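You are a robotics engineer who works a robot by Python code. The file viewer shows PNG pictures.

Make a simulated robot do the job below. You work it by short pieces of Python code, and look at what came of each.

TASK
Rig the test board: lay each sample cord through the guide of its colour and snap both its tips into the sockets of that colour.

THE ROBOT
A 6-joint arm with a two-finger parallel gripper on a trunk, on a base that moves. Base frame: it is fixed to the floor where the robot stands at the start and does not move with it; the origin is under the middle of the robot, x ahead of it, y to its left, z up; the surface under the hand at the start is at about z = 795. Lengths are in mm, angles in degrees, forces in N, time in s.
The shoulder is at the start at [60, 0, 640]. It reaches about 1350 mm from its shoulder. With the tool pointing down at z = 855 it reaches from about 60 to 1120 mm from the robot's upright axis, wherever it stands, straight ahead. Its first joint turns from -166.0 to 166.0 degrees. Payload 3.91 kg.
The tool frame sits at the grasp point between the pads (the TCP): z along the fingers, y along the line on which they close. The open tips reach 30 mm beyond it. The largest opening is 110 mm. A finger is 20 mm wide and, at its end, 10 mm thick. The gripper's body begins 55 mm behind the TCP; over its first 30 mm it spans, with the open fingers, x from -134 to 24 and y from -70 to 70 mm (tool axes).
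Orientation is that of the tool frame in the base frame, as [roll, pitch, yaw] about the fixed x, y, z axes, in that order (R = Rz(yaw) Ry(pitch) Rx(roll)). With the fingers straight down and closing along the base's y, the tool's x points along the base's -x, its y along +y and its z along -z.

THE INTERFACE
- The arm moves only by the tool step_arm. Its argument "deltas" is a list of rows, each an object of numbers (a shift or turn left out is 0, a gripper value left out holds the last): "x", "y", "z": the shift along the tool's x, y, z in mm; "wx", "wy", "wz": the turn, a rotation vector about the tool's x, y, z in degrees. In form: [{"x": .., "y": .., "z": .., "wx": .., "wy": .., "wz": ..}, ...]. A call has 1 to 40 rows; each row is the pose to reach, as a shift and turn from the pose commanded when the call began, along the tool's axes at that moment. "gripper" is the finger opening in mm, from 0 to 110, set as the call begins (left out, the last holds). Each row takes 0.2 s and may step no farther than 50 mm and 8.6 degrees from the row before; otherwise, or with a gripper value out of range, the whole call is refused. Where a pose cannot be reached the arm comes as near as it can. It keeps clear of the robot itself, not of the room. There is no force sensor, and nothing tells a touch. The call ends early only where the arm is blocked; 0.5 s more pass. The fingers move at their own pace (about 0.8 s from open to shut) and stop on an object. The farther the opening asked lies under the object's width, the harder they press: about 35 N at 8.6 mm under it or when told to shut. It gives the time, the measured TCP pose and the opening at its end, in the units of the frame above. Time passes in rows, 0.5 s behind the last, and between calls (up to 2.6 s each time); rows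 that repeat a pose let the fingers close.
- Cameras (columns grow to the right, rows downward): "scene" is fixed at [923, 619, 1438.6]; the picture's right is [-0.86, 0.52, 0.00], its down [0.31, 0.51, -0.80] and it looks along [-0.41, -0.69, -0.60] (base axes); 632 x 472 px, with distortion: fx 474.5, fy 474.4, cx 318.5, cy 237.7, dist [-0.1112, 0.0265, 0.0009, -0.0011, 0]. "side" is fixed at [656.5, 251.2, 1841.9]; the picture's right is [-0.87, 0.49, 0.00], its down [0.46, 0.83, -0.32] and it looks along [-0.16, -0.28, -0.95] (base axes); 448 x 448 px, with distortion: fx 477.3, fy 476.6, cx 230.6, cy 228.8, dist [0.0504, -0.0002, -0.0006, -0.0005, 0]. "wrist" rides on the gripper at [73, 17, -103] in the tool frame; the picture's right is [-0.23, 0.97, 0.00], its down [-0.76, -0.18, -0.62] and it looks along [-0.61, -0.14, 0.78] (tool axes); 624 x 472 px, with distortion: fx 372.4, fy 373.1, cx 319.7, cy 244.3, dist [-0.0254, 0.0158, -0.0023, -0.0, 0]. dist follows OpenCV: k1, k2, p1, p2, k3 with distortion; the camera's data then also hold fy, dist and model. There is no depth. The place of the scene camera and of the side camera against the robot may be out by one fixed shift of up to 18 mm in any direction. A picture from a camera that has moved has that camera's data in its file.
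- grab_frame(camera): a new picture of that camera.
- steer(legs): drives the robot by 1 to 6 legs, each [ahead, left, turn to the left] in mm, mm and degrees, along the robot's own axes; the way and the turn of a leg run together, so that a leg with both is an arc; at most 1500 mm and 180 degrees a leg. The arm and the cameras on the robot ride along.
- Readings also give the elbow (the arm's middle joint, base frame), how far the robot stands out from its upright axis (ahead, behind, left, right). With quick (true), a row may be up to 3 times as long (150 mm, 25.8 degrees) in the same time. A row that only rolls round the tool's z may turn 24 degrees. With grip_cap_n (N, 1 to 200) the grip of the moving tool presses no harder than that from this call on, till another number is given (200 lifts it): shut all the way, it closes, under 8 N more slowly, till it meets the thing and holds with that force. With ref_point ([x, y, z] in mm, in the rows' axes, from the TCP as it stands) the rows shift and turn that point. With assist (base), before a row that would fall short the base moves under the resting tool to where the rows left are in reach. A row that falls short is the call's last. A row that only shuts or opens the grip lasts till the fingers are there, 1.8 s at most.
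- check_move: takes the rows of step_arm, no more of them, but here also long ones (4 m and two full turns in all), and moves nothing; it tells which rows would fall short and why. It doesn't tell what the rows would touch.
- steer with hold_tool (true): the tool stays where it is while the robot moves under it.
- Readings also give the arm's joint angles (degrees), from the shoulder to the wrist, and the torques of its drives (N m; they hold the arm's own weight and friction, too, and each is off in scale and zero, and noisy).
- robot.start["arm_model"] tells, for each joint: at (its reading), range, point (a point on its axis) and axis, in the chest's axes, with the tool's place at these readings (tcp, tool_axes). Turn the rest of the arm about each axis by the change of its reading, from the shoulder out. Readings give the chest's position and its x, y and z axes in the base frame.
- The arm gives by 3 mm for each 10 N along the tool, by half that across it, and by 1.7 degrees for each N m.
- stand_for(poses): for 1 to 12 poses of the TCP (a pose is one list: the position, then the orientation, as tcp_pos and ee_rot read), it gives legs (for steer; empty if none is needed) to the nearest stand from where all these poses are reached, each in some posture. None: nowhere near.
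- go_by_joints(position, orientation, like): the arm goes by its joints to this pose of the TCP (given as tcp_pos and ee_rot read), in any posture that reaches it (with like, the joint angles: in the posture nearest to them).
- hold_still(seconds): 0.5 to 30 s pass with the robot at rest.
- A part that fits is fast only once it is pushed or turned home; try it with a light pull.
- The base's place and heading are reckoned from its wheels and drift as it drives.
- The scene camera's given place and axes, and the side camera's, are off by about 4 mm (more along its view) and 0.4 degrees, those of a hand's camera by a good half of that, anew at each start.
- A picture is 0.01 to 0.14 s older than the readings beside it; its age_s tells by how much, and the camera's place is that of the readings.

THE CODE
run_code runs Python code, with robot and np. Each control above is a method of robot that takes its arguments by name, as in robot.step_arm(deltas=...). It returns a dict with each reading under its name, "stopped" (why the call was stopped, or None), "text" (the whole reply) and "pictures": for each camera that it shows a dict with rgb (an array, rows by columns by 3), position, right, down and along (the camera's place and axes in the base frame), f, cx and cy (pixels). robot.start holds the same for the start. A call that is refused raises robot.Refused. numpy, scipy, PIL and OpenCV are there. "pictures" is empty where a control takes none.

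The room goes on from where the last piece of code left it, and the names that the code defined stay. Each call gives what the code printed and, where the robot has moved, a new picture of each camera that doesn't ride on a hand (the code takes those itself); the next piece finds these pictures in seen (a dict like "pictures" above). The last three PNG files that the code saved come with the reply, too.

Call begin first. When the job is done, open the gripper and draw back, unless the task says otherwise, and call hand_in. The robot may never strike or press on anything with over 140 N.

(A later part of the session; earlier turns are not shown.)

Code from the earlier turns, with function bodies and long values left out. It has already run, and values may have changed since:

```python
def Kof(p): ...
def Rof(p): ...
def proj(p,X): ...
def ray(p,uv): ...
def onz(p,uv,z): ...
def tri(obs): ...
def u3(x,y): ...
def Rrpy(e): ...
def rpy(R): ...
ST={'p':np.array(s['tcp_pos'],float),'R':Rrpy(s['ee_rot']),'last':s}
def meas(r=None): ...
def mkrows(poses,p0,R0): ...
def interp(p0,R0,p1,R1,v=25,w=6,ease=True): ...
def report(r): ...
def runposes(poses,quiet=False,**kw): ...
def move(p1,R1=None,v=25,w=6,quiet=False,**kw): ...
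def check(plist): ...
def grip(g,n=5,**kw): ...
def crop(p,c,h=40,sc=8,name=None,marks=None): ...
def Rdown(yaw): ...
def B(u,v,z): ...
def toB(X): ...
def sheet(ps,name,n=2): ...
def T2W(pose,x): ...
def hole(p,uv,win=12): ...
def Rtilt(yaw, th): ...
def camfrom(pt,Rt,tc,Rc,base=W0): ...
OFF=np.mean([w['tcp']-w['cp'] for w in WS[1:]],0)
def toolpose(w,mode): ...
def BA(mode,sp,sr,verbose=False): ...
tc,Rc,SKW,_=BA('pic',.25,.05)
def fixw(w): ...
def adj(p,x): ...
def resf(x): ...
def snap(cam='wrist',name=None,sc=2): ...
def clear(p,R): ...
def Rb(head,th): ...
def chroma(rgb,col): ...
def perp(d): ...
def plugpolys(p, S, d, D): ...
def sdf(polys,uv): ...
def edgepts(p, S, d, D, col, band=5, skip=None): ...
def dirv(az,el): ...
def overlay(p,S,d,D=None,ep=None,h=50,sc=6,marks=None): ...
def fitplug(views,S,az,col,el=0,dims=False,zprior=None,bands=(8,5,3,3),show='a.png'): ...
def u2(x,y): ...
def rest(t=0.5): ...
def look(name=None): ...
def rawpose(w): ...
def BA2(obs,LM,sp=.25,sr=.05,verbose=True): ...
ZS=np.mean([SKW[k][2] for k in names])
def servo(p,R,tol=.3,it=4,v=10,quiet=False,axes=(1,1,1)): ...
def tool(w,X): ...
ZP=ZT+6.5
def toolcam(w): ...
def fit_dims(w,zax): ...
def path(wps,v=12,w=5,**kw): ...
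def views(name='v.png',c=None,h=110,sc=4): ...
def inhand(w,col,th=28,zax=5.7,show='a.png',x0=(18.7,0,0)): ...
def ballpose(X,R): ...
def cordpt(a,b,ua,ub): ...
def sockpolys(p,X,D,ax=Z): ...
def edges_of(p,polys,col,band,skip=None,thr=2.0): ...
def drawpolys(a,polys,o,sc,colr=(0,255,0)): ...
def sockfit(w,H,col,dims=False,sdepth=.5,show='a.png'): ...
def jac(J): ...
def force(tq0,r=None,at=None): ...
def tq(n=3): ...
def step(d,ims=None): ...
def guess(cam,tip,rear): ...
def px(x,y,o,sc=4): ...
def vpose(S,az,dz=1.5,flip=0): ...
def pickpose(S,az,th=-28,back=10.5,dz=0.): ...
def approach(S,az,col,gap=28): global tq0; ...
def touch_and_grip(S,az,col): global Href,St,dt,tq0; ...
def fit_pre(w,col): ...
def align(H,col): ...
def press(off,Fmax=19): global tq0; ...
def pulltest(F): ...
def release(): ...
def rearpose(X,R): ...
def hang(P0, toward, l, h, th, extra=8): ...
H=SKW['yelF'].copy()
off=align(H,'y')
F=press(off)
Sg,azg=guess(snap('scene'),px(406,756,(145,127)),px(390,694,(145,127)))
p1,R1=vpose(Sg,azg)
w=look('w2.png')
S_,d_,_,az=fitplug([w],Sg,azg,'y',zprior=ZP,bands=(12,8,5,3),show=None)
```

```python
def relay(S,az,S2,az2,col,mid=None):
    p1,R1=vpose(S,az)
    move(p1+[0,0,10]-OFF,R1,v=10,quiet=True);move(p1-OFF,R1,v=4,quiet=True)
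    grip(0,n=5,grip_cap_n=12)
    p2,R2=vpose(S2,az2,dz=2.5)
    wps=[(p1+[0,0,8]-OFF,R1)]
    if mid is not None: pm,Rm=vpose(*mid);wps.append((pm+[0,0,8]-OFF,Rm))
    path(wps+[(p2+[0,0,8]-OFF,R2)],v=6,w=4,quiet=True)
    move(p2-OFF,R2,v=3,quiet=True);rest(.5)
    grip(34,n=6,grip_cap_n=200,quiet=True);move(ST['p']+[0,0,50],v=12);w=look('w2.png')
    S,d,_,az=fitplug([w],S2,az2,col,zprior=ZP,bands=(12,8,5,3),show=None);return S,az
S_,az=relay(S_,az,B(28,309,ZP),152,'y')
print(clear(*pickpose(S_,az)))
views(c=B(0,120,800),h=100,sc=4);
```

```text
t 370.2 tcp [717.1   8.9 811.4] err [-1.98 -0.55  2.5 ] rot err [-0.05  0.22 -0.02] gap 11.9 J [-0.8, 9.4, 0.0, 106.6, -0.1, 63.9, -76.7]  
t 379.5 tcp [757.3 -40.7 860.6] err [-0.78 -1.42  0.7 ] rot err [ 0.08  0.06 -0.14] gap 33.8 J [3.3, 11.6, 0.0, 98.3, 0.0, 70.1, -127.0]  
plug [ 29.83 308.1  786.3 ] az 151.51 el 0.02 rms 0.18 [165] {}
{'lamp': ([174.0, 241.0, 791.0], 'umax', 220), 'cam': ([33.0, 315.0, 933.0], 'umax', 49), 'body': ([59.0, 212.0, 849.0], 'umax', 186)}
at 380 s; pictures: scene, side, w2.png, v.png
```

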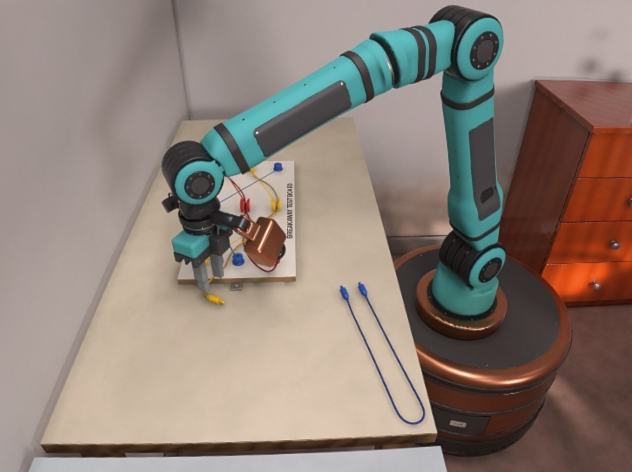

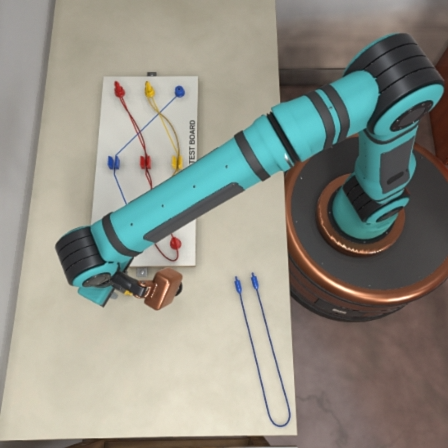

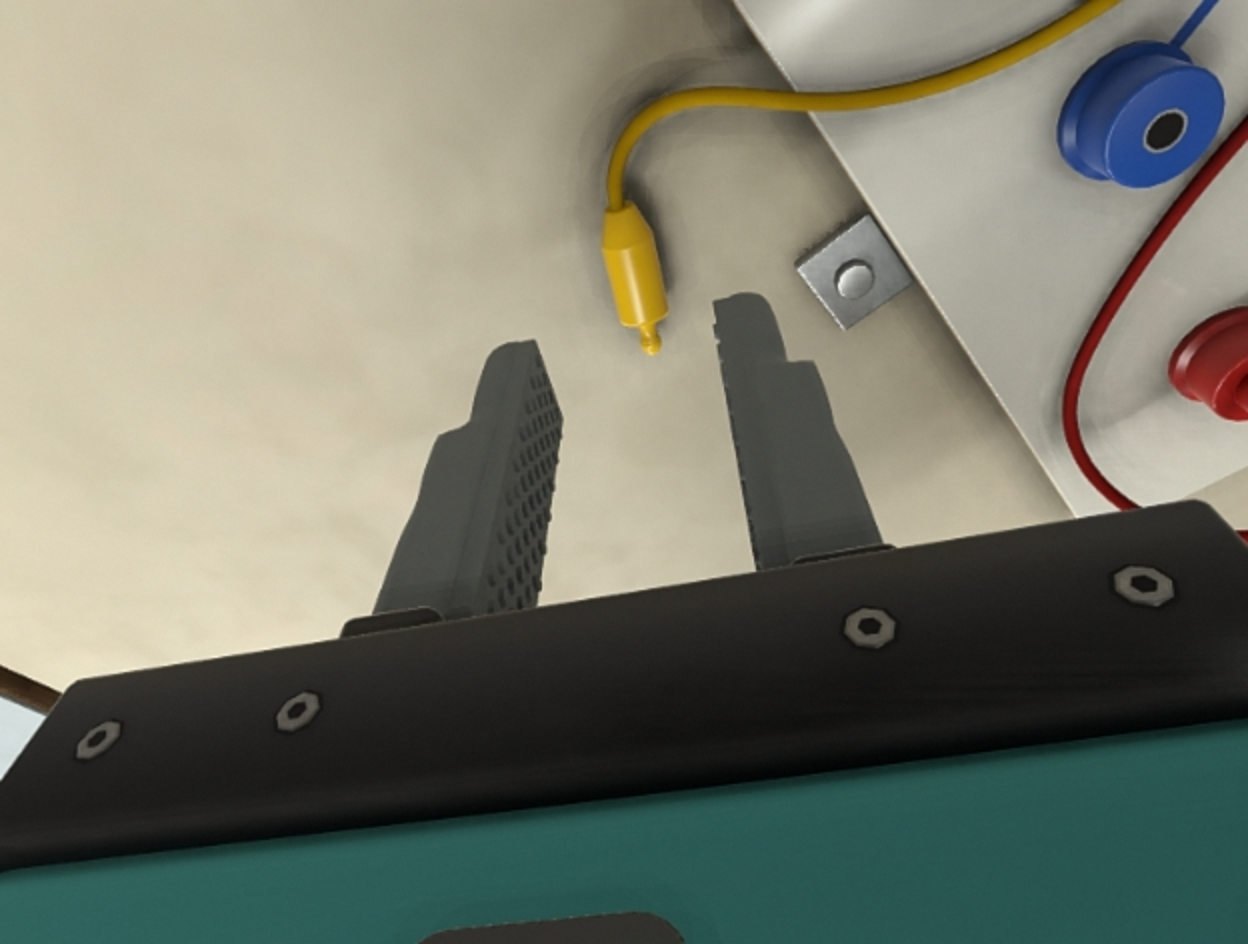

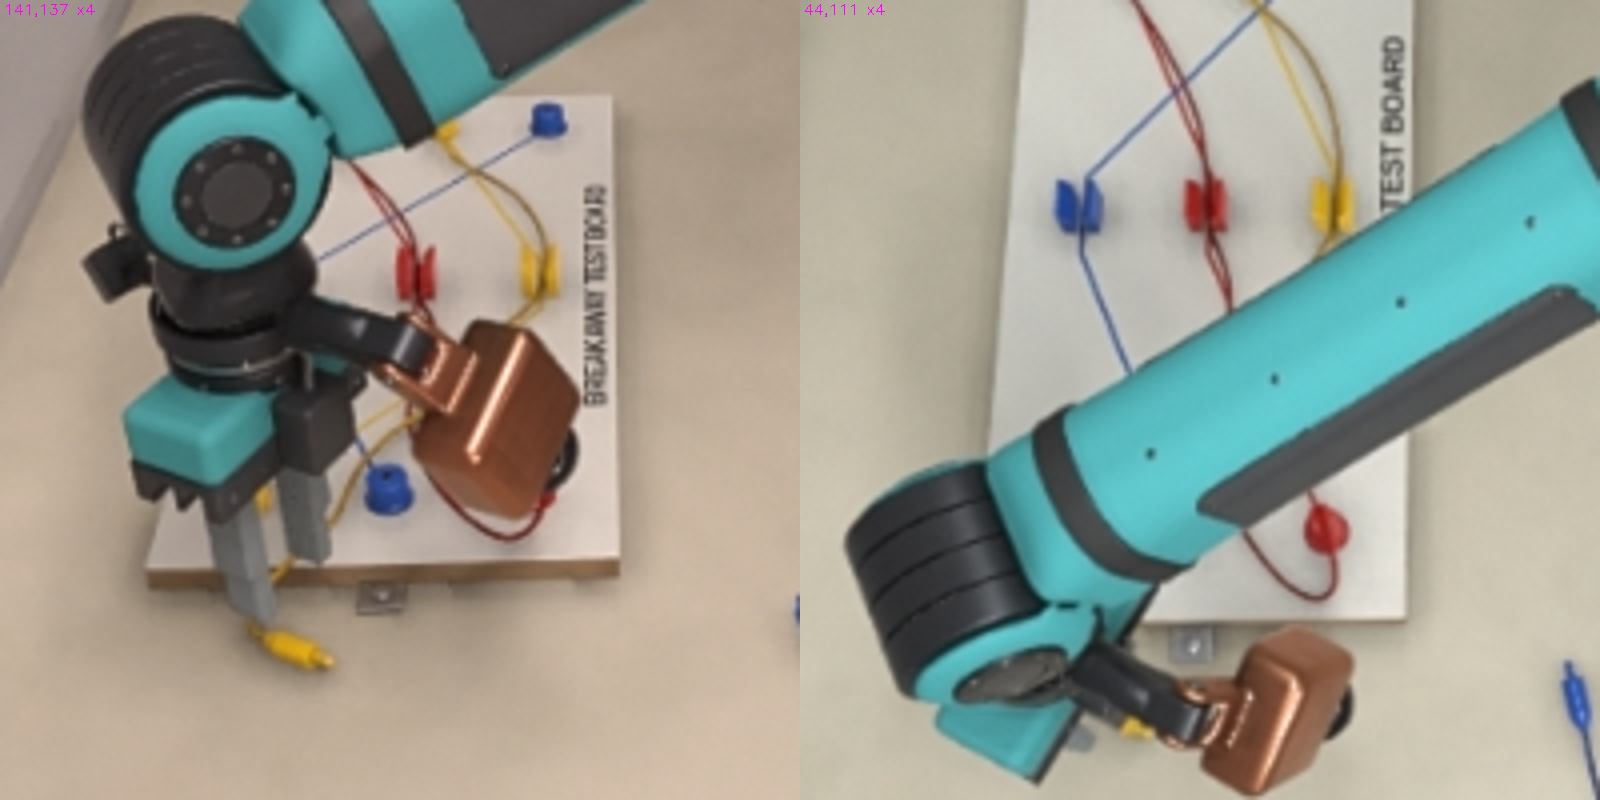

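```python
path([(B(20,320,930),Rb(152,0)),(B(20,320,930),Rb(60,0)),(B(40,305,900),Rb(-28,-15))],v=20,w=7)
S_,az=approach(S_,az,'y')
```

```text
t 388.2 tcp [758.8 -40.6 901.7] err [-0.87 -1.37  1.7 ] rot err [-0.06 -0.27  0.11] gap 33.8 J [6.6, 13.9, 0.0, 91.4, 11.4, 84.2, 47.4]  
{'lamp': ([174.0, 241.0, 791.0], 'umax', 220), 'cam': ([33.0, 315.0, 933.0], 'umax', 49), 'body': ([59.0, 212.0, 849.0], 'umax', 186)}
plug [ 28.61 306.69 786.3 ] az 151.63 el 0.02 rms 0.21 [183] {}
plug [ 28.11 306.53 785.8 ] az 151.62 el 0.05 rms 0.25 [210] {}
  err [-0.49  1.75  0.  ] tool [ 8.4   0.62 40.61]
plug [ 29.61 307.49 786.44] az 151.65 el 0.04 rms 0.28 [208] {}
  err [-0.2   0.38  0.  ] tool [ 6.99  0.07 40.39]
at 394 s; pictures: scene, side, w.png
```

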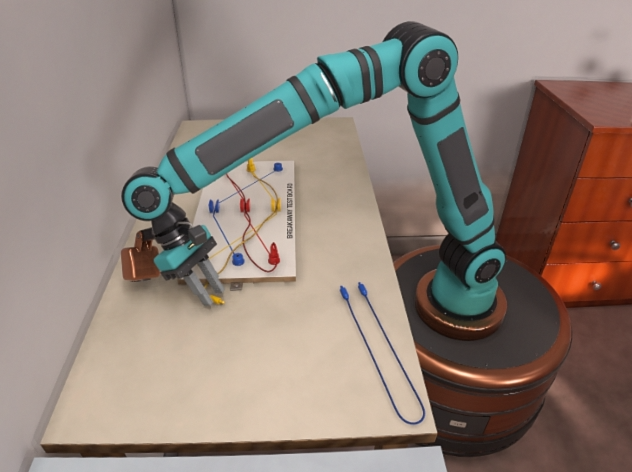

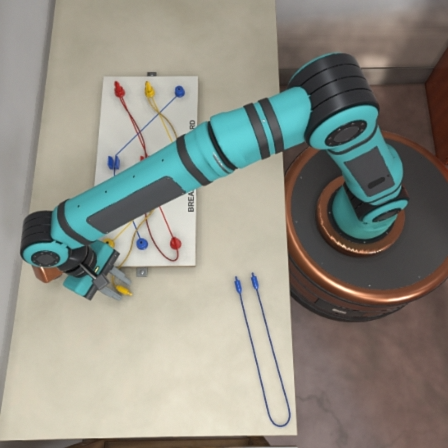

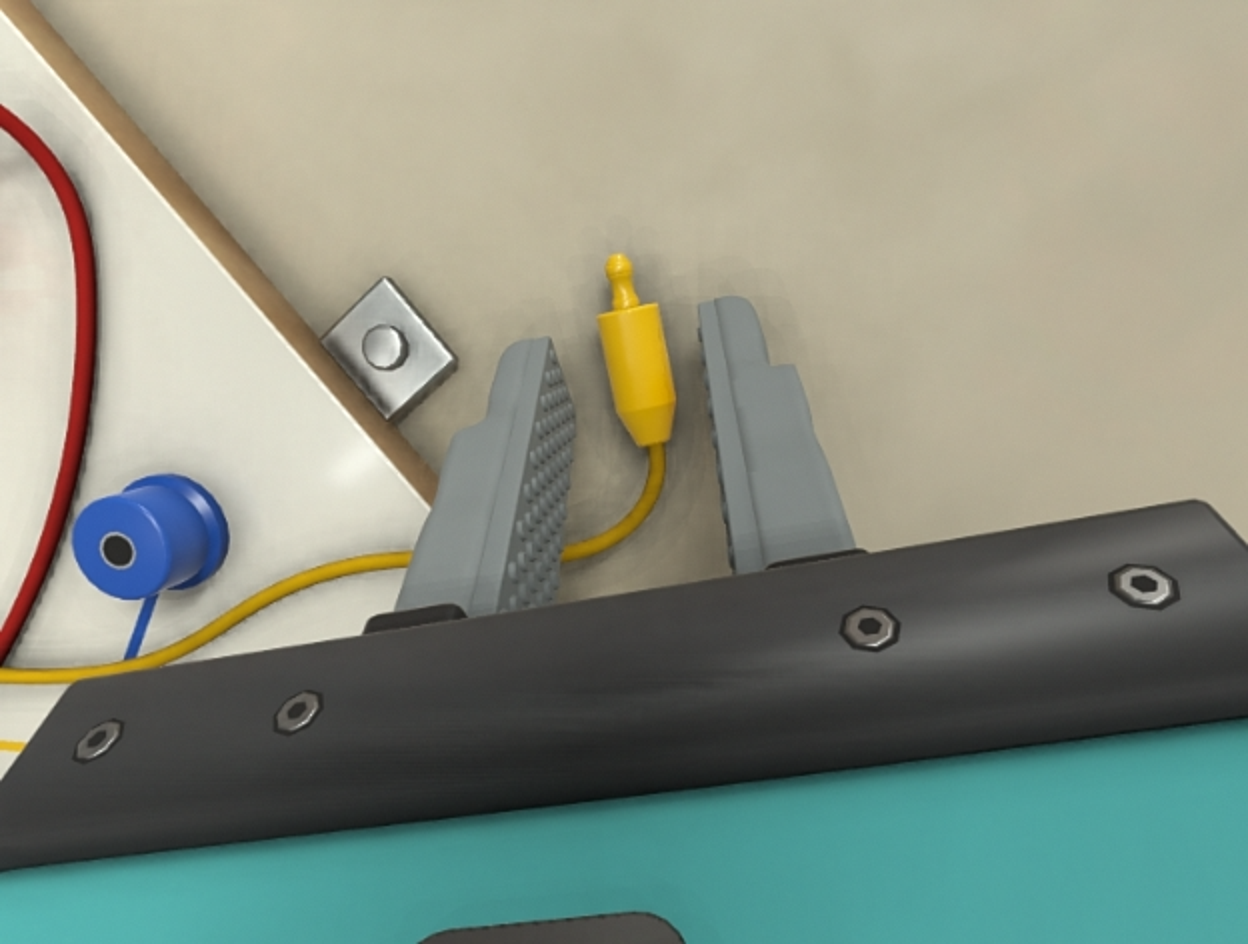

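```python
touch_and_grip(S_,az,'y')
H=SKW['yelN'].copy();H[2]=ZS;RI=Rb(-90,62)
wps=[ballpose(B(50,285,840),Rb(-50,-10)),ballpose(B(100,245,850),Rb(-85,15)),ballpose(B(128,212,842),Rb(-95,45)),ballpose(B(100,192,836),Rb(-92,58)),ballpose(H+[0,0,18]-OFF,RI)]
for q in wps: print(toB(q[0]),clear(*q))
r=check(wps+[ballpose(H+[0,0,-17]-OFF,RI)])
if 'every row' in r['text']:
    path(wps,v=7,w=4);w=look('w.png');views();
```

```text
corner z 782.5 F [-0.43 -0.46  0.19]
  corner z 781.5 F [-0.04 -0.26  0.41]
  corner z 780.5 F [-0.15 -0.23  0.49]
  corner z 779.5 F [0.14 0.14 1.9 ]
  corner z 778.5 F [-0.46  0.    5.01]
  F [-0.51 -0.01  3.11]
  pre-grip s,y,yaw,h [19.5   0.08 -0.    5.51] 0.28
t 405.1 tcp [764.1 -52.5 810.7] err [-0.47 -0.93  1.57] rot err [ 0.17  0.11 -0.06] gap 11.6 J [10.0, 20.1, 0.0, 94.4, 20.2, 85.8, 41.5]  
inhand [19.71 -0.08  0.  ] S [10.17 -0.08 34.04] rms 0.38 82
[ 65.4  266.75 874.34] {'lamp': ([159.0, 171.0, 896.0], 'umax', 206), 'cam': ([32.0, 319.0, 982.0], 'umax', 50), 'body': ([33.0, 196.0, 924.0], 'umax', 146)}
[100.69 237.91 891.22] {'lamp': ([103.0, 215.0, 960.0], 'umax', 175), 'cam': ([100.0, 339.0, 963.0], 'umax', 123), 'body': ([28.0, 269.0, 938.0], 'umax', 171)}
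[129.33 226.38 881.26] {'lamp': ([131.0, 240.0, 952.0], 'umax', 194), 'cam': ([152.0, 375.0, 891.0], 'umax', 175), 'body': ([64.0, 288.0, 903.0], 'umax', 207)}
[100.87 214.88 871.  ] {'lamp': ([102.0, 245.0, 937.0], 'umax', 167), 'cam': ([116.0, 363.0, 847.0], 'umax', 139), 'body': ([33.0, 277.0, 880.0], 'umax', 174)}
[ 75.93 225.3  860.72] {'lamp': ([76.0, 259.0, 924.0], 'umax', 142), 'cam': ([86.0, 372.0, 826.0], 'umax', 109), 'body': ([6.0, 285.0, 865.0], 'umax', 146)}
every row is in reach
t 415.9 tcp [ 753.3 -126.6  862.5] err [-0.43 -0.14  1.78] rot err [ 0.2  -0.05 -0.13] gap 11.6 J [-2.4, 22.2, 0.0, 94.8, -50.4, 100.5, 128.9]
at 416 s; pictures: scene, side, a.png, w.png, v.png
```

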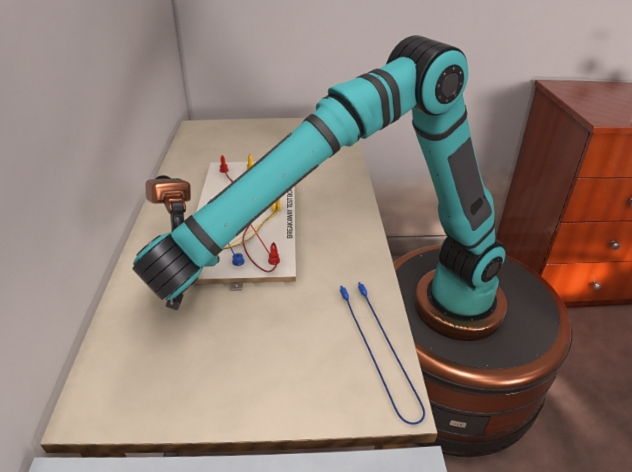

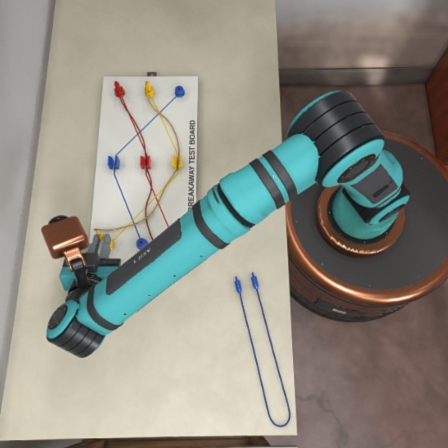

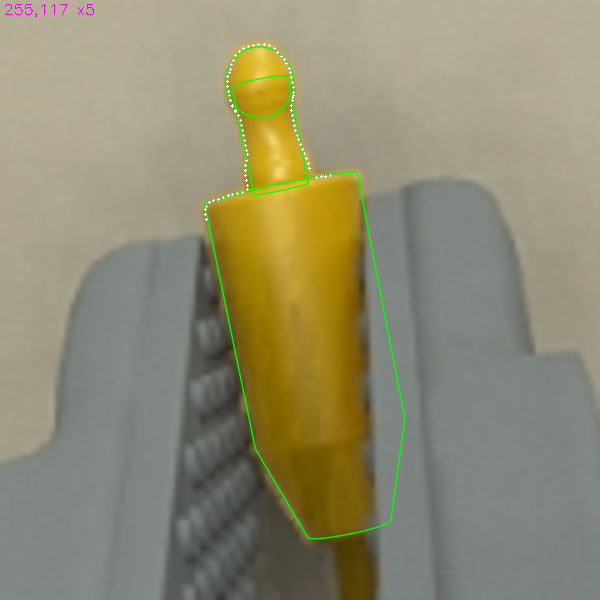

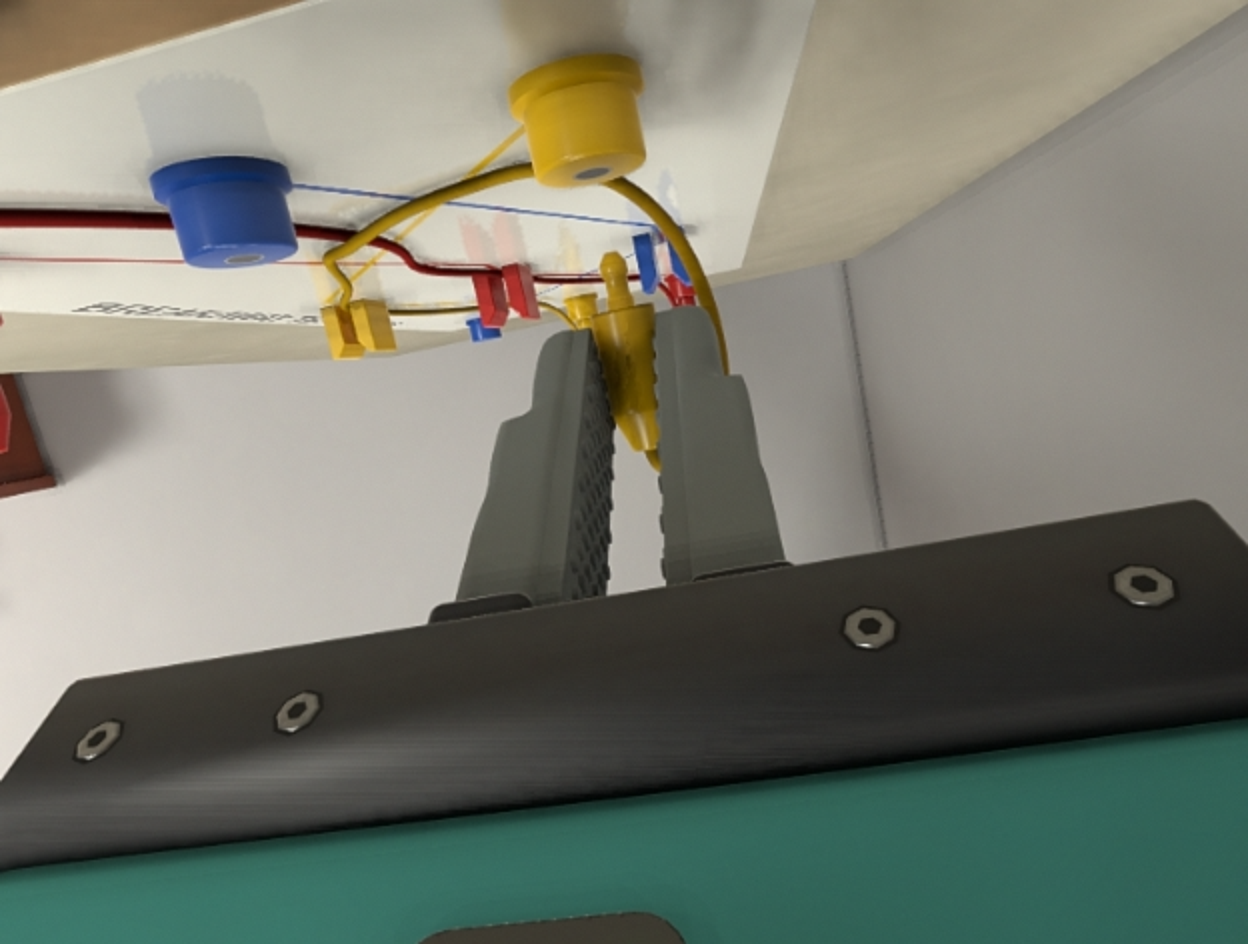

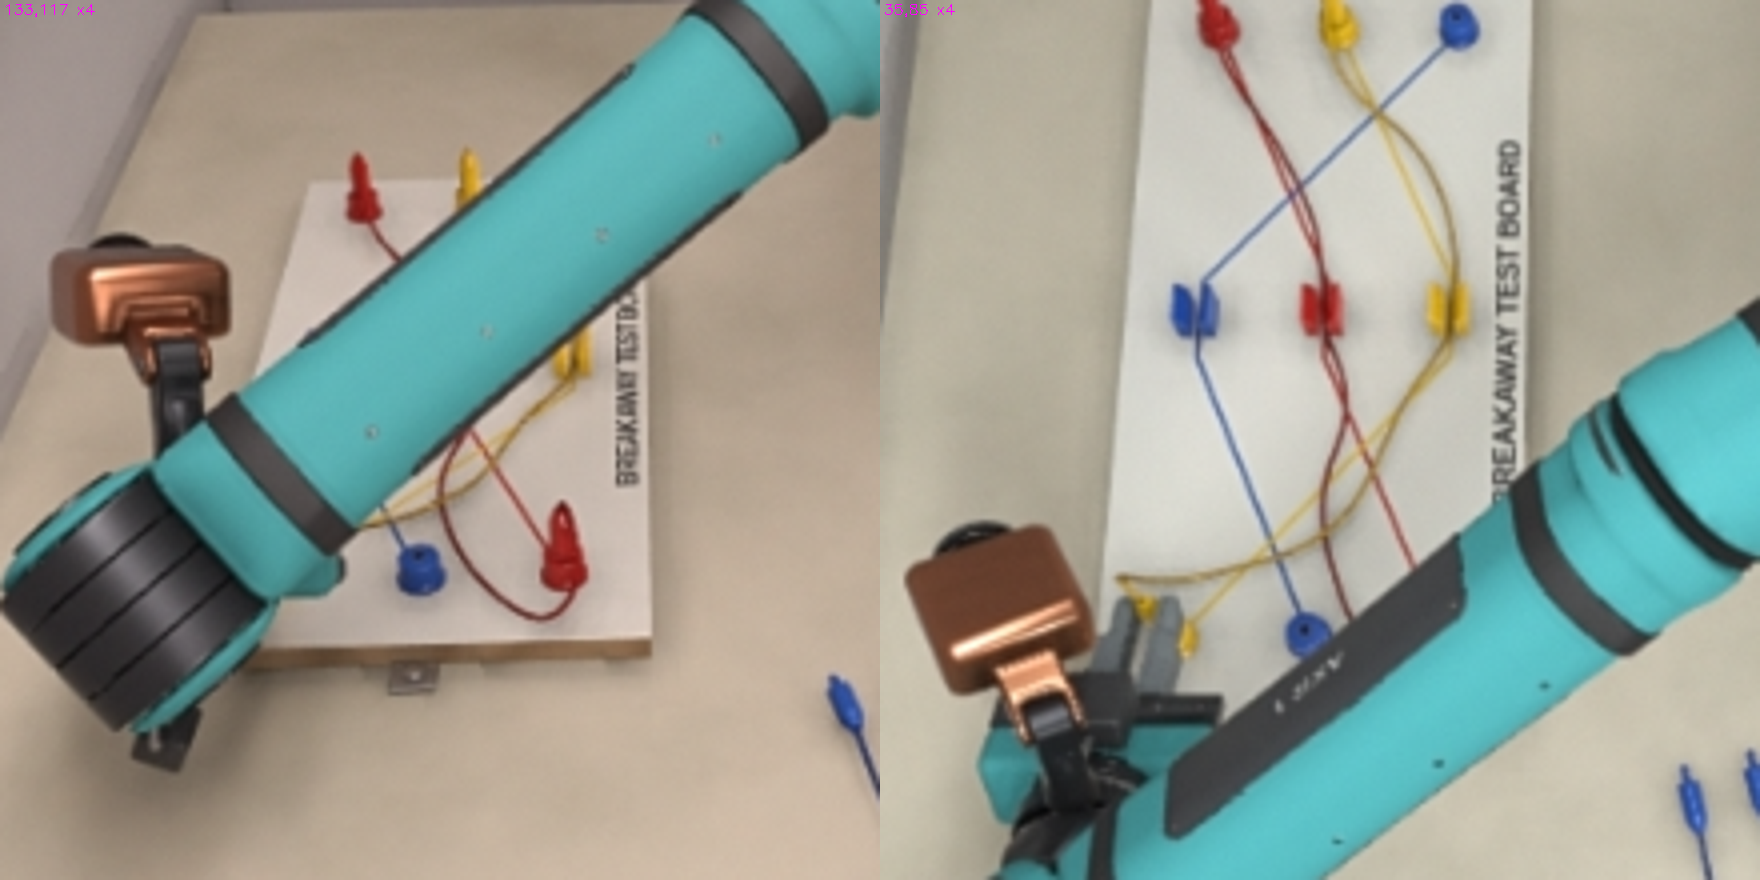

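```python
off=align(H,'y')
```

```text
sock shift [ 1.1   1.25 -1.02] depth -1.45 rms 0.39 {} | hole-ball (xyz) [ 0.95  1.05 -9.43]
sock shift [ 1.22  1.19 -1.9 ] depth -1.38 rms 0.45 {} | hole-ball (xyz) [-0.07  0.71 -6.27]
sock shift [0.87 0.28 0.24] depth -0.76 rms 0.41 {} | hole-ball (xyz) [-0.04  0.22 -5.97]
at 420 s; pictures: scene, side, a.png
```

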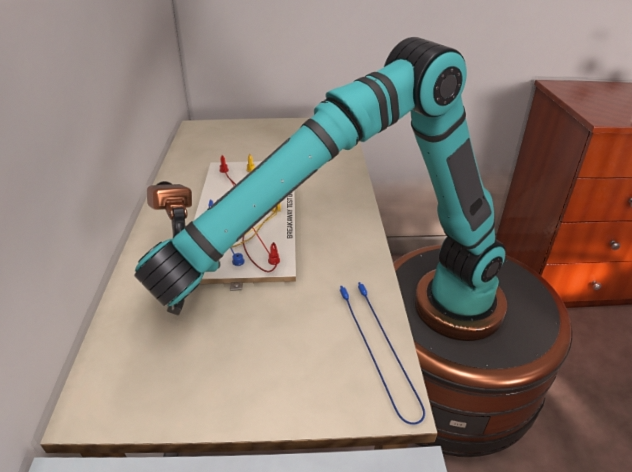

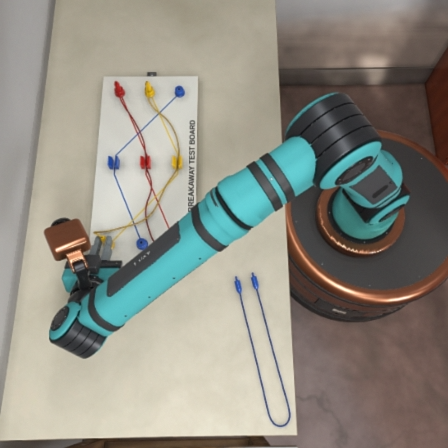

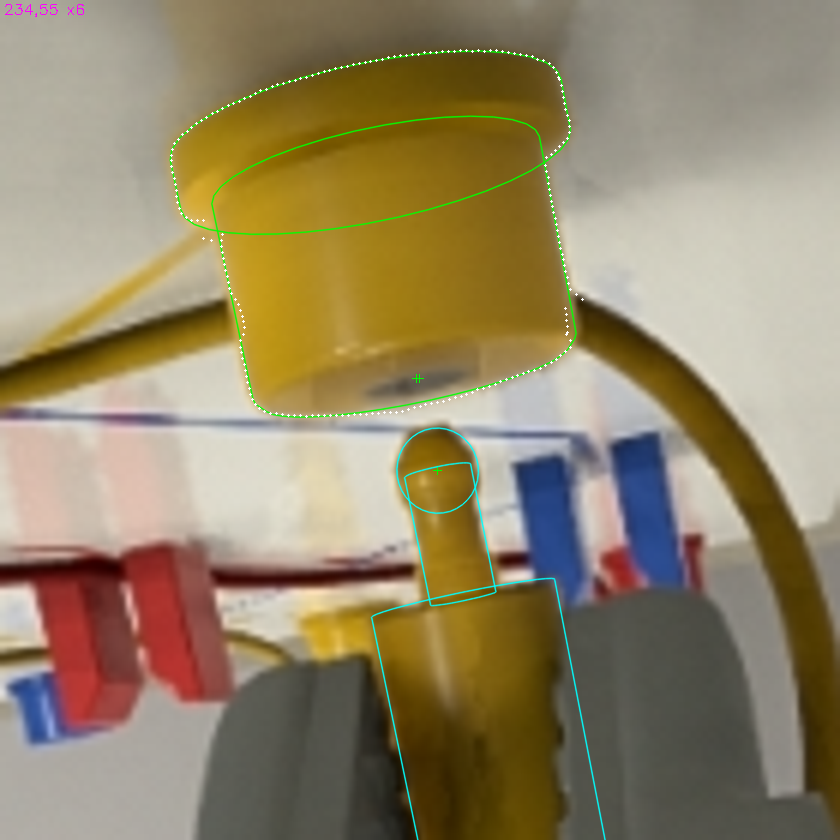

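```python
F=press(off)
```

```text
cmd ball z-ZS 3.2 pic-cmd [ 1.56  0.59 -1.14] F [0.29 0.6  0.2 ]
cmd ball z-ZS 1.6 pic-cmd [ 0.86 -0.17 -1.14] F [ 0.17 -0.    0.05]
cmd ball z-ZS -0.0 pic-cmd [-0.13  0.62 -0.07] F [-0.53 -1.46  5.59]
cmd ball z-ZS -1.6 pic-cmd [ 0.46  0.23 -0.82] F [ 0.4  -1.86  3.48]
cmd ball z-ZS -3.2 pic-cmd [ 0.98 -0.27  1.01] F [-0.24 -2.71  3.42]
cmd ball z-ZS -4.8 pic-cmd [ 0.59  0.62 -0.18] F [-1.16  0.65  5.52]
cmd ball z-ZS -6.4 pic-cmd [0.99 0.08 0.78] F [-1.72  0.64  7.87]
cmd ball z-ZS -8.0 pic-cmd [1.12 1.58 2.02] F [-2.41 -0.7  10.15]
cmd ball z-ZS -9.6 pic-cmd [0.53 1.09 0.07] F [ 0.32 -0.86  7.45]
cmd ball z-ZS -11.2 pic-cmd [0.76 0.37 0.93] F [ 0.67 -3.06 12.56]
cmd ball z-ZS -12.8 pic-cmd [0.67 1.08 4.02] F [ 1.21 -2.37 14.6 ]
cmd ball z-ZS -14.4 pic-cmd [0.42 1.77 4.73] F [-0.74 -2.85 18.95]
ball centre commanded below the top by 14.1 less give 8.4
at 434 s; pictures: scene, side, b.png
```

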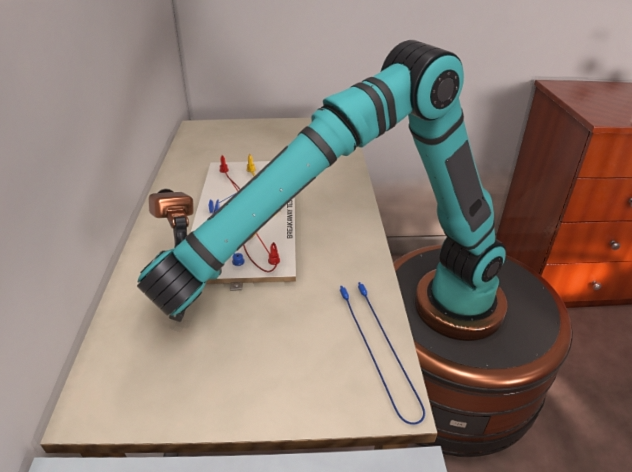

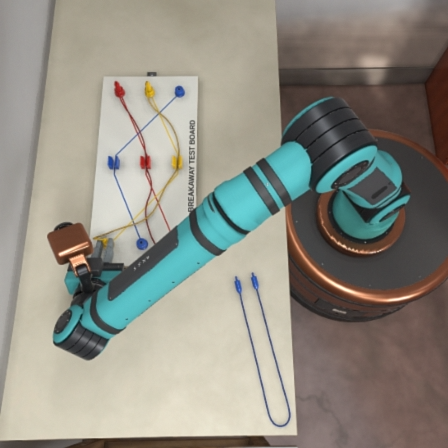

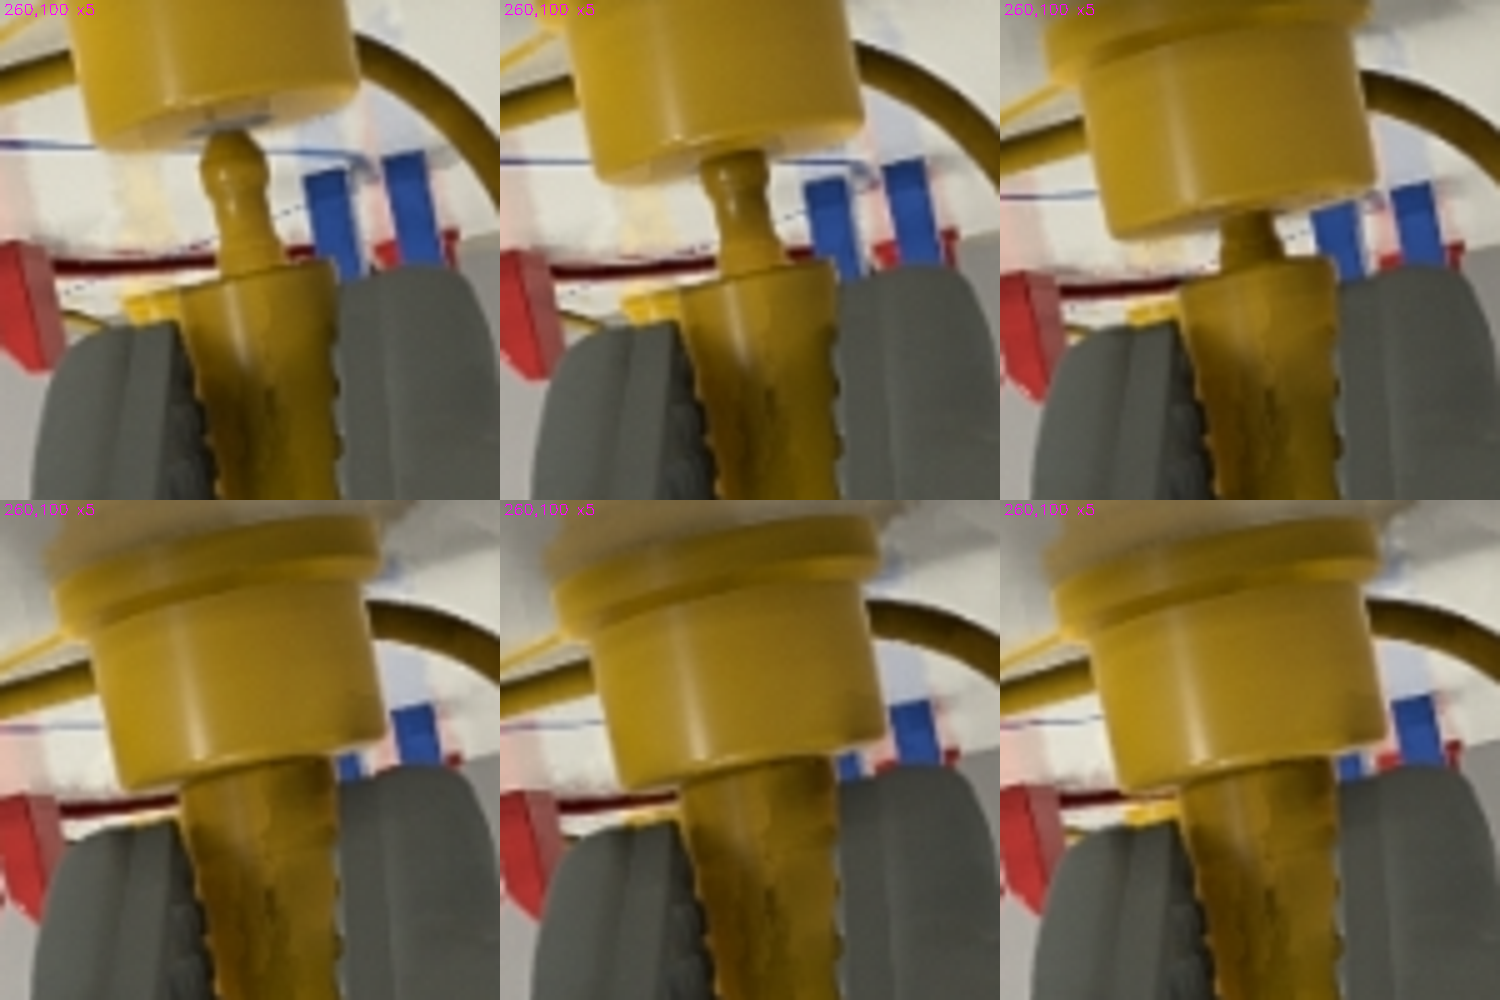

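```python
Fp=pulltest(F)
w=release()
Sg,azg=B(-211.7,283.3,ZP),-78.
p1,R1=vpose(Sg,azg);print(clear(p1,R1))
path([(ST['p']-ST['R'][:,2]*30+[0,0,80],ST['R']),(B(-60,340,970),Rb(-80,10)),(p1+[0,0,120],R1)],v=25,w=6)
move(p1+[0,0,45]-OFF,R1,v=20,gripper=28);w=look()
S_,d_,_,az=fitplug([w],Sg,azg,'b',zprior=ZP,bands=(12,8,5,3))
```

```text
cmd ball z-ZS -9.1 pic-cmd [ 0.17  0.54 -1.  ] F [-1.1   1.1   4.64]
cmd ball z-ZS -8.4 pic-cmd [0.03 0.56 0.49] F [-1.46  1.4   2.35]
cmd ball z-ZS -7.7 pic-cmd [ 0.02  0.55 -0.27] F [-0.43  2.11  2.44]
cmd ball z-ZS -7.0 pic-cmd [ 0.02  0.45 -0.97] F [-0.86  2.28  2.38]
cmd ball z-ZS -6.3 pic-cmd [ 1.45  0.45 -2.18] F [-0.72  0.98 -0.79]
cmd ball z-ZS -5.6 pic-cmd [-0.09 -0.07 -4.92] F [-1.22  2.38 -2.84]
cmd ball z-ZS -7.4 pic-cmd [ 0.56  1.51 -2.95] F [-0.35  2.74  2.04]
t 442.1 tcp [ 753.1 -126.4  835.9] err [-1.19 -0.15  0.6 ] rot err [ 0.09  0.17 -0.19] gap 26.2 J [-2.4, 23.3, 0.0, 96.2, -50.2, 99.1, 130.8]  
t 444.3 tcp [767.3 -98.8 853.3] err [-1.58  0.2   1.57] rot err [ 0.07  0.12 -0.1 ] gap 26.2 J [-4.3, 24.0, 0.0, 93.2, -49.4, 101.9, 130.1]  
{'lamp': ([-178.0, 171.0, 856.0], 'umax', -123), 'cam': ([-223.0, 373.0, 906.0], 'umax', -200), 'body': ([-277.0, 256.0, 866.0], 'umax', -141)}
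t 449.5 tcp [530.4  69.8 932.7] err [-0.19 -1.2   1.4 ] rot err [-0.03 -0.1   0.06] gap 26.2 J [-8.5, -11.1, 0.0, 115.5, -0.1, 75.3, 114.6]  
t 451.4 tcp [530.6  69.9 855.4] err [-0.96 -1.    1.5 ] rot err [-0.   -0.    0.06] gap 28.5 J [-8.5, -9.1, 0.0, 122.1, -0.1, 66.9, 114.6]  
plug [-212.72  284.51  786.3 ] az -77.21 el -0.0 rms 0.16 [170] {}
at 452 s; pictures: scene, side, b.png, w.png, a.png
```

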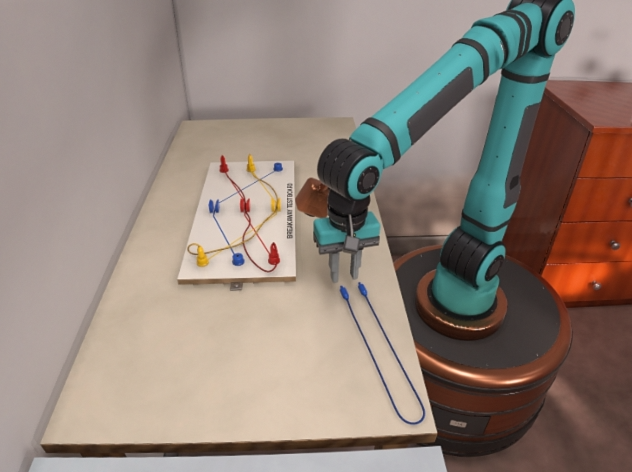

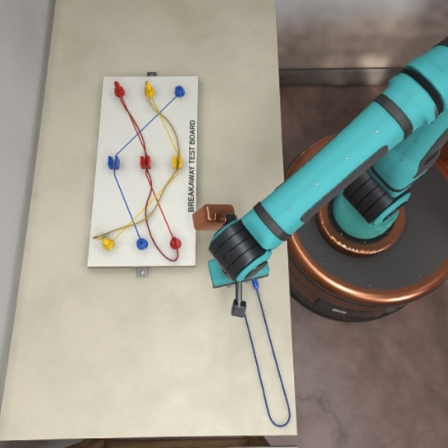

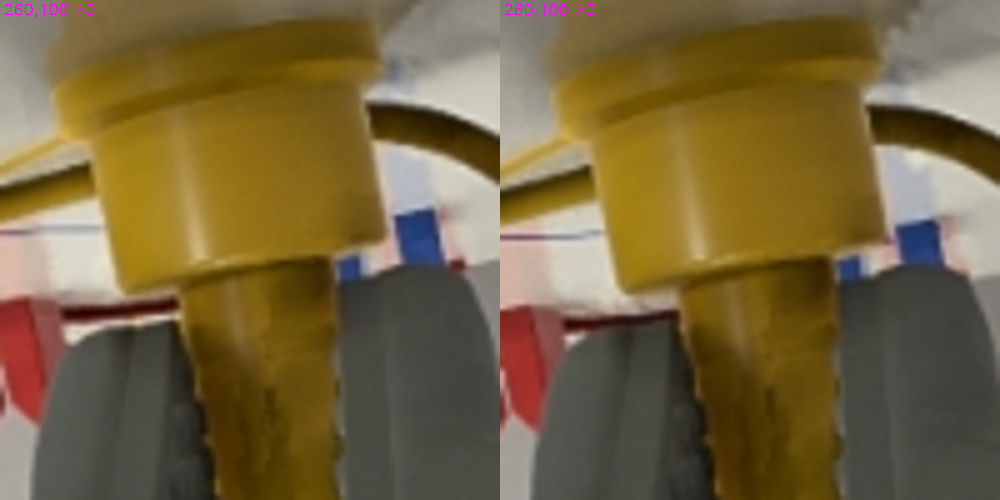

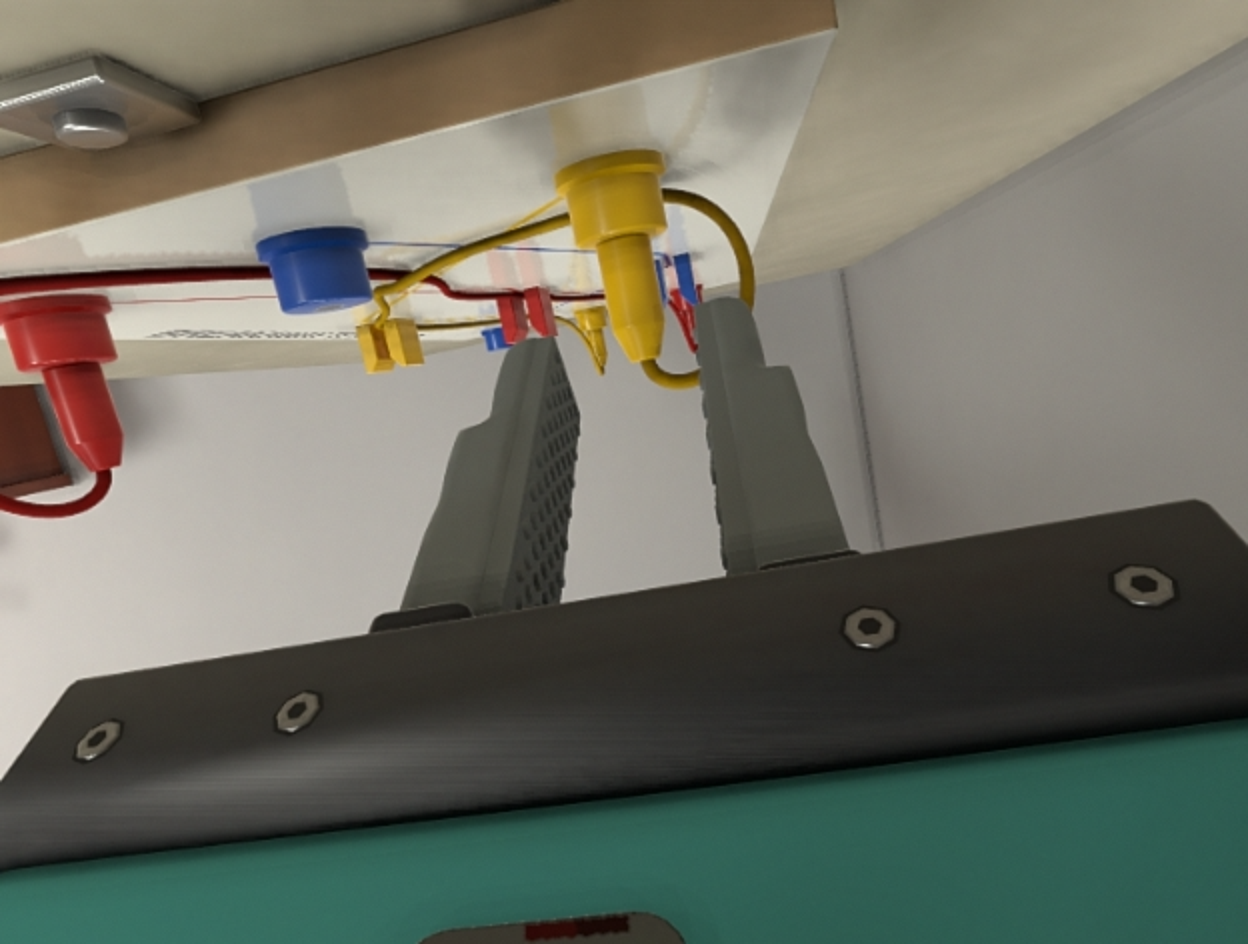

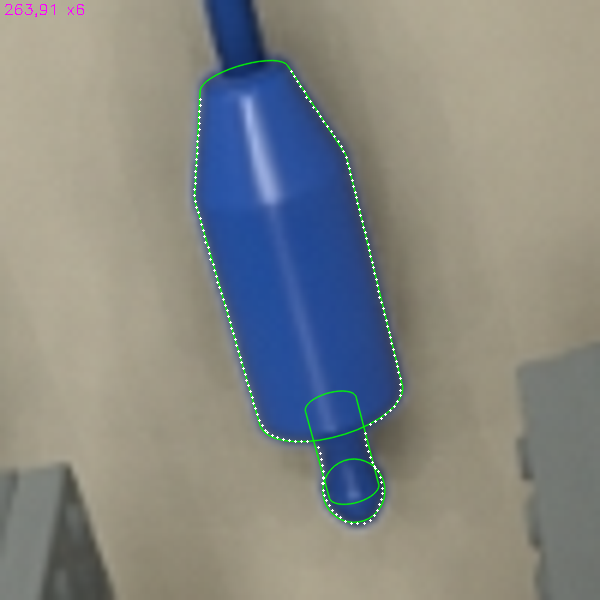

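```python
p1,R1=vpose(S_,az)
move(p1+[0,0,10]-OFF,R1,v=10,quiet=True);move(p1-OFF,R1,v=4,quiet=True)
grip(0,n=5,grip_cap_n=12)
S2=B(0,510,ZP);p2,R2=vpose(S2,0,dz=2.5)
pa,Ra=vpose(B(-195,315,ZP),-70);pm,Rm=vpose(B(-85,395,ZP),-35)
for q in [(pa+[0,0,45],Ra),(pm+[0,0,45],Rm),(p2,R2)]: print(clear(*q))
path([(pa+[0,0,45]-OFF,Ra),(pm+[0,0,45]-OFF,Rm),(p2+[0,0,20]-OFF,R2)],v=12,w=4)
move(p2-OFF,R2,v=4,quiet=True);rest(.5)
grip(34,n=6,grip_cap_n=200,quiet=True);move(ST['p']+[0,0,60],v=15);w=look()
SB,d_,_,azB=fitplug([w],S2,0,'b',zprior=ZP,bands=(12,8,5,3),show=None)
path([(B(-100,450,930),Rb(30,0)),(B(-250,300,900),Rb(102,-15))],v=20,w=7)
S_,az=approach(B(-248.9,275.4,ZP),-78,'b')
```

```text
t 457.5 tcp [530.1  71.4 809.7] err [-0.99 -1.09  0.8 ] rot err [-0.14  0.25 -0.33] gap 12.0 J [-8.6, -7.4, 0.0, 125.5, -0.1, 62.0, 114.2]  
{'lamp': ([-146.0, 208.0, 901.0], 'umax', -93), 'cam': ([-218.0, 402.0, 951.0], 'umax', -197), 'body': ([-256.0, 279.0, 911.0], 'umax', -125)}
{'lamp': ([17.0, 336.0, 901.0], 'umax', 49), 'cam': ([-154.0, 453.0, 951.0], 'umax', -141), 'body': ([-115.0, 330.0, 911.0], 'umax', -34)}
{'lamp': ([117.0, 520.0, 857.0], 'umax', 124), 'cam': ([-90.0, 518.0, 907.0], 'umax', -90), 'body': ([13.0, 440.0, 867.0], 'umax', 43)}
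t 463.8 tcp [809.7 164.3 831.1] err [-2.74 -1.17  1.2 ] rot err [-0.13  0.18 -0.04] gap 12.0 J [-12.3, 18.9, 0.0, 91.3, -0.1, 69.7, 40.7]  
t 469.6 tcp [810.8 165.3 869.4] err [-1.64 -0.17 -0.5 ] rot err [-0.04  0.14 -0.04] gap 34.1 J [-12.4, 17.9, 0.0, 88.6, -0.1, 73.4, 40.8]  
plug [ -1.72 506.86 786.3 ] az -0.51 el 0.01 rms 0.2 [160] {}
t 474.6 tcp [500.1  92.1 901.7] err [-1.54 -1.13  1.7 ] rot err [-0.12 -0.07  0.19] gap 34.1 J [-17.5, -10.1, 0.0, 118.6, -12.8, 80.0, -53.3]  
{'lamp': ([-292.0, 429.0, 791.0], 'umax', -266), 'cam': ([-257.0, 273.0, 933.0], 'umax', -257), 'body': ([-195.0, 360.0, 849.0], 'umax', -187)}
plug [-248.8   276.04  786.3 ] az -77.01 el -0.01 rms 0.23 [182] {}
plug [-249.59  276.47  786.36] az -77.02 el -0.03 rms 0.29 [210] {}
  err [-0.02  0.66  0.  ] tool [ 6.14  0.33 39.82]
at 480 s; pictures: scene, side, w.png
```

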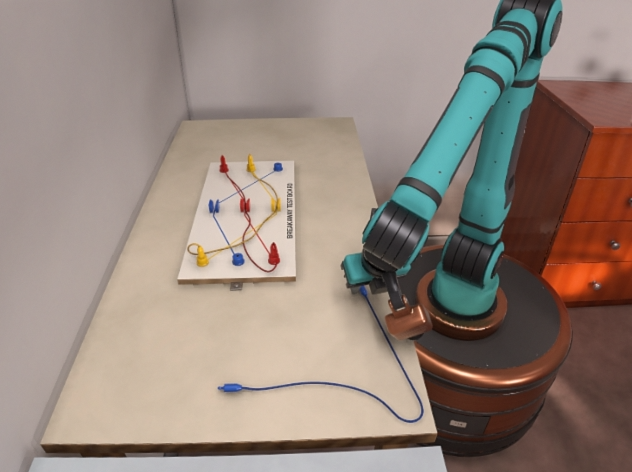

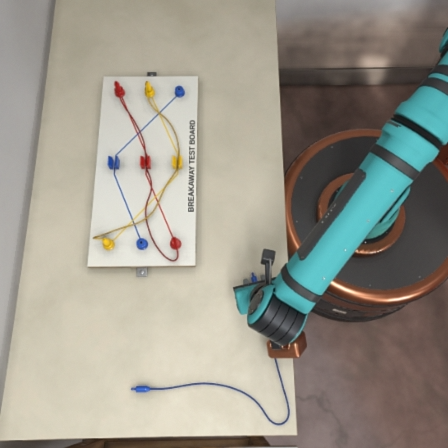

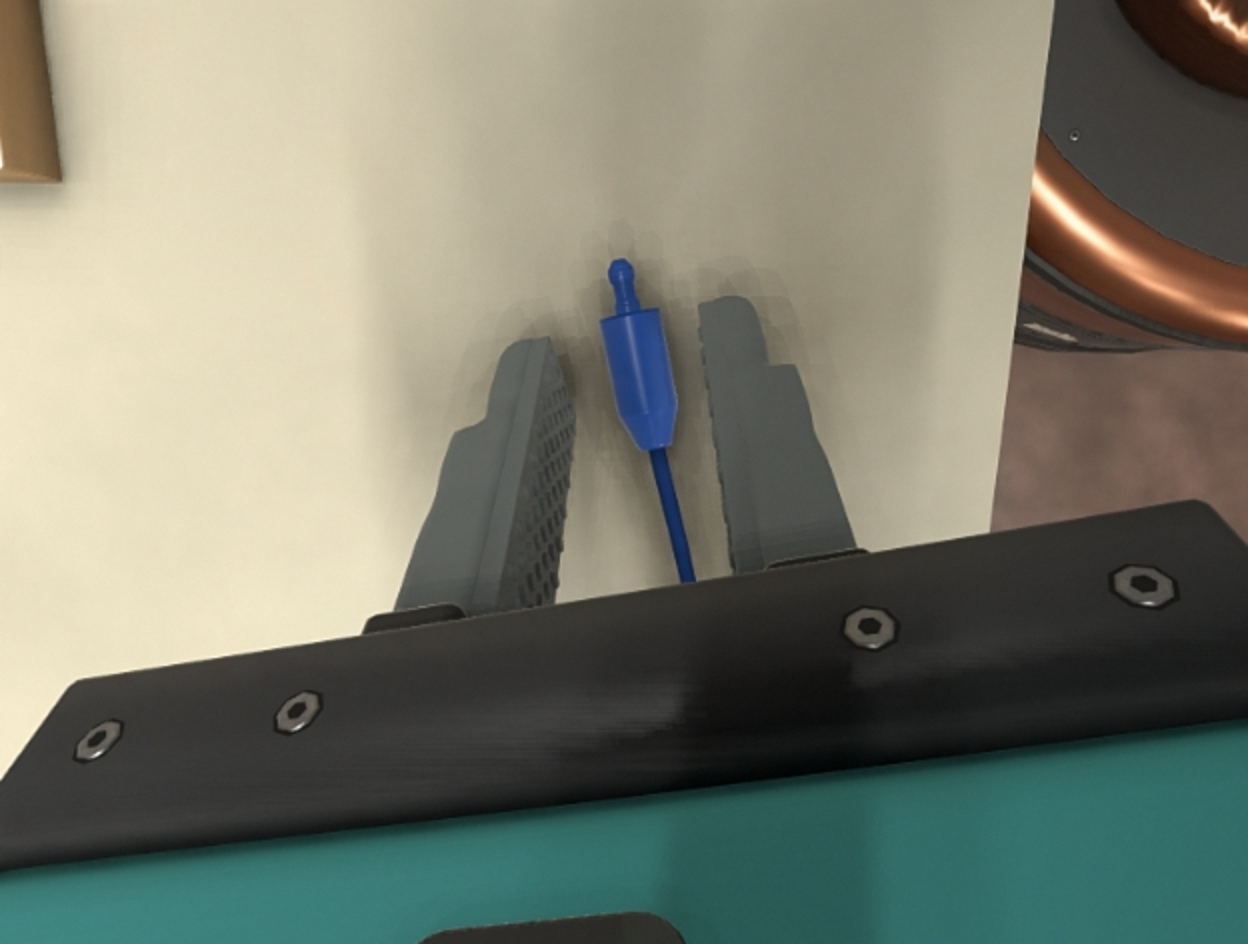

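```python
touch_and_grip(S_,az,'b')
path([(B(-230,320,880),Rb(102,-10)),(B(-100,375,890),Rb(130,-10)),(B(50,370,885),Rb(140,-10)),(B(42,290,872),Rb(105,-10)),(B(32,200,868),Rb(90,-10)),(B(48,110,868),Rb(100,-10))],v=12,w=5)
views(c=B(0,220,800),h=130,sc=3);w=look('w.png')
```

```text
corner z 782.5 F [0.11 0.19 0.46]
  corner z 781.5 F [-0.24 -0.08  0.24]
  corner z 780.5 F [ 0.03 -2.06  2.86]
  F [ 0.37 -0.23 -0.2 ]
  pre-grip s,y,yaw,h [18.57  0.18  0.    6.41] 0.24
t 489.3 tcp [496.3  94.2 812.2] err [-2.5  -0.97  1.6 ] rot err [-0.15  0.22  0.08] gap 11.7 J [-22.1, -4.2, 0.0, 124.9, -22.4, 78.1, -44.4]  
inhand [18.44  0.01 -0.  ] S [ 9.05  0.01 33.45] rms 0.37 81
t 503.8 tcp [ 673.  -216.1  869.1] err [-1.69 -1.18  1.1 ] rot err [ 0.06  0.19 -0.07] gap 11.7 J [16.3, 7.1, 0.0, 103.4, -10.6, 70.2, -84.4]
at 504 s; pictures: scene, side, a.png, v.png, w.png
```

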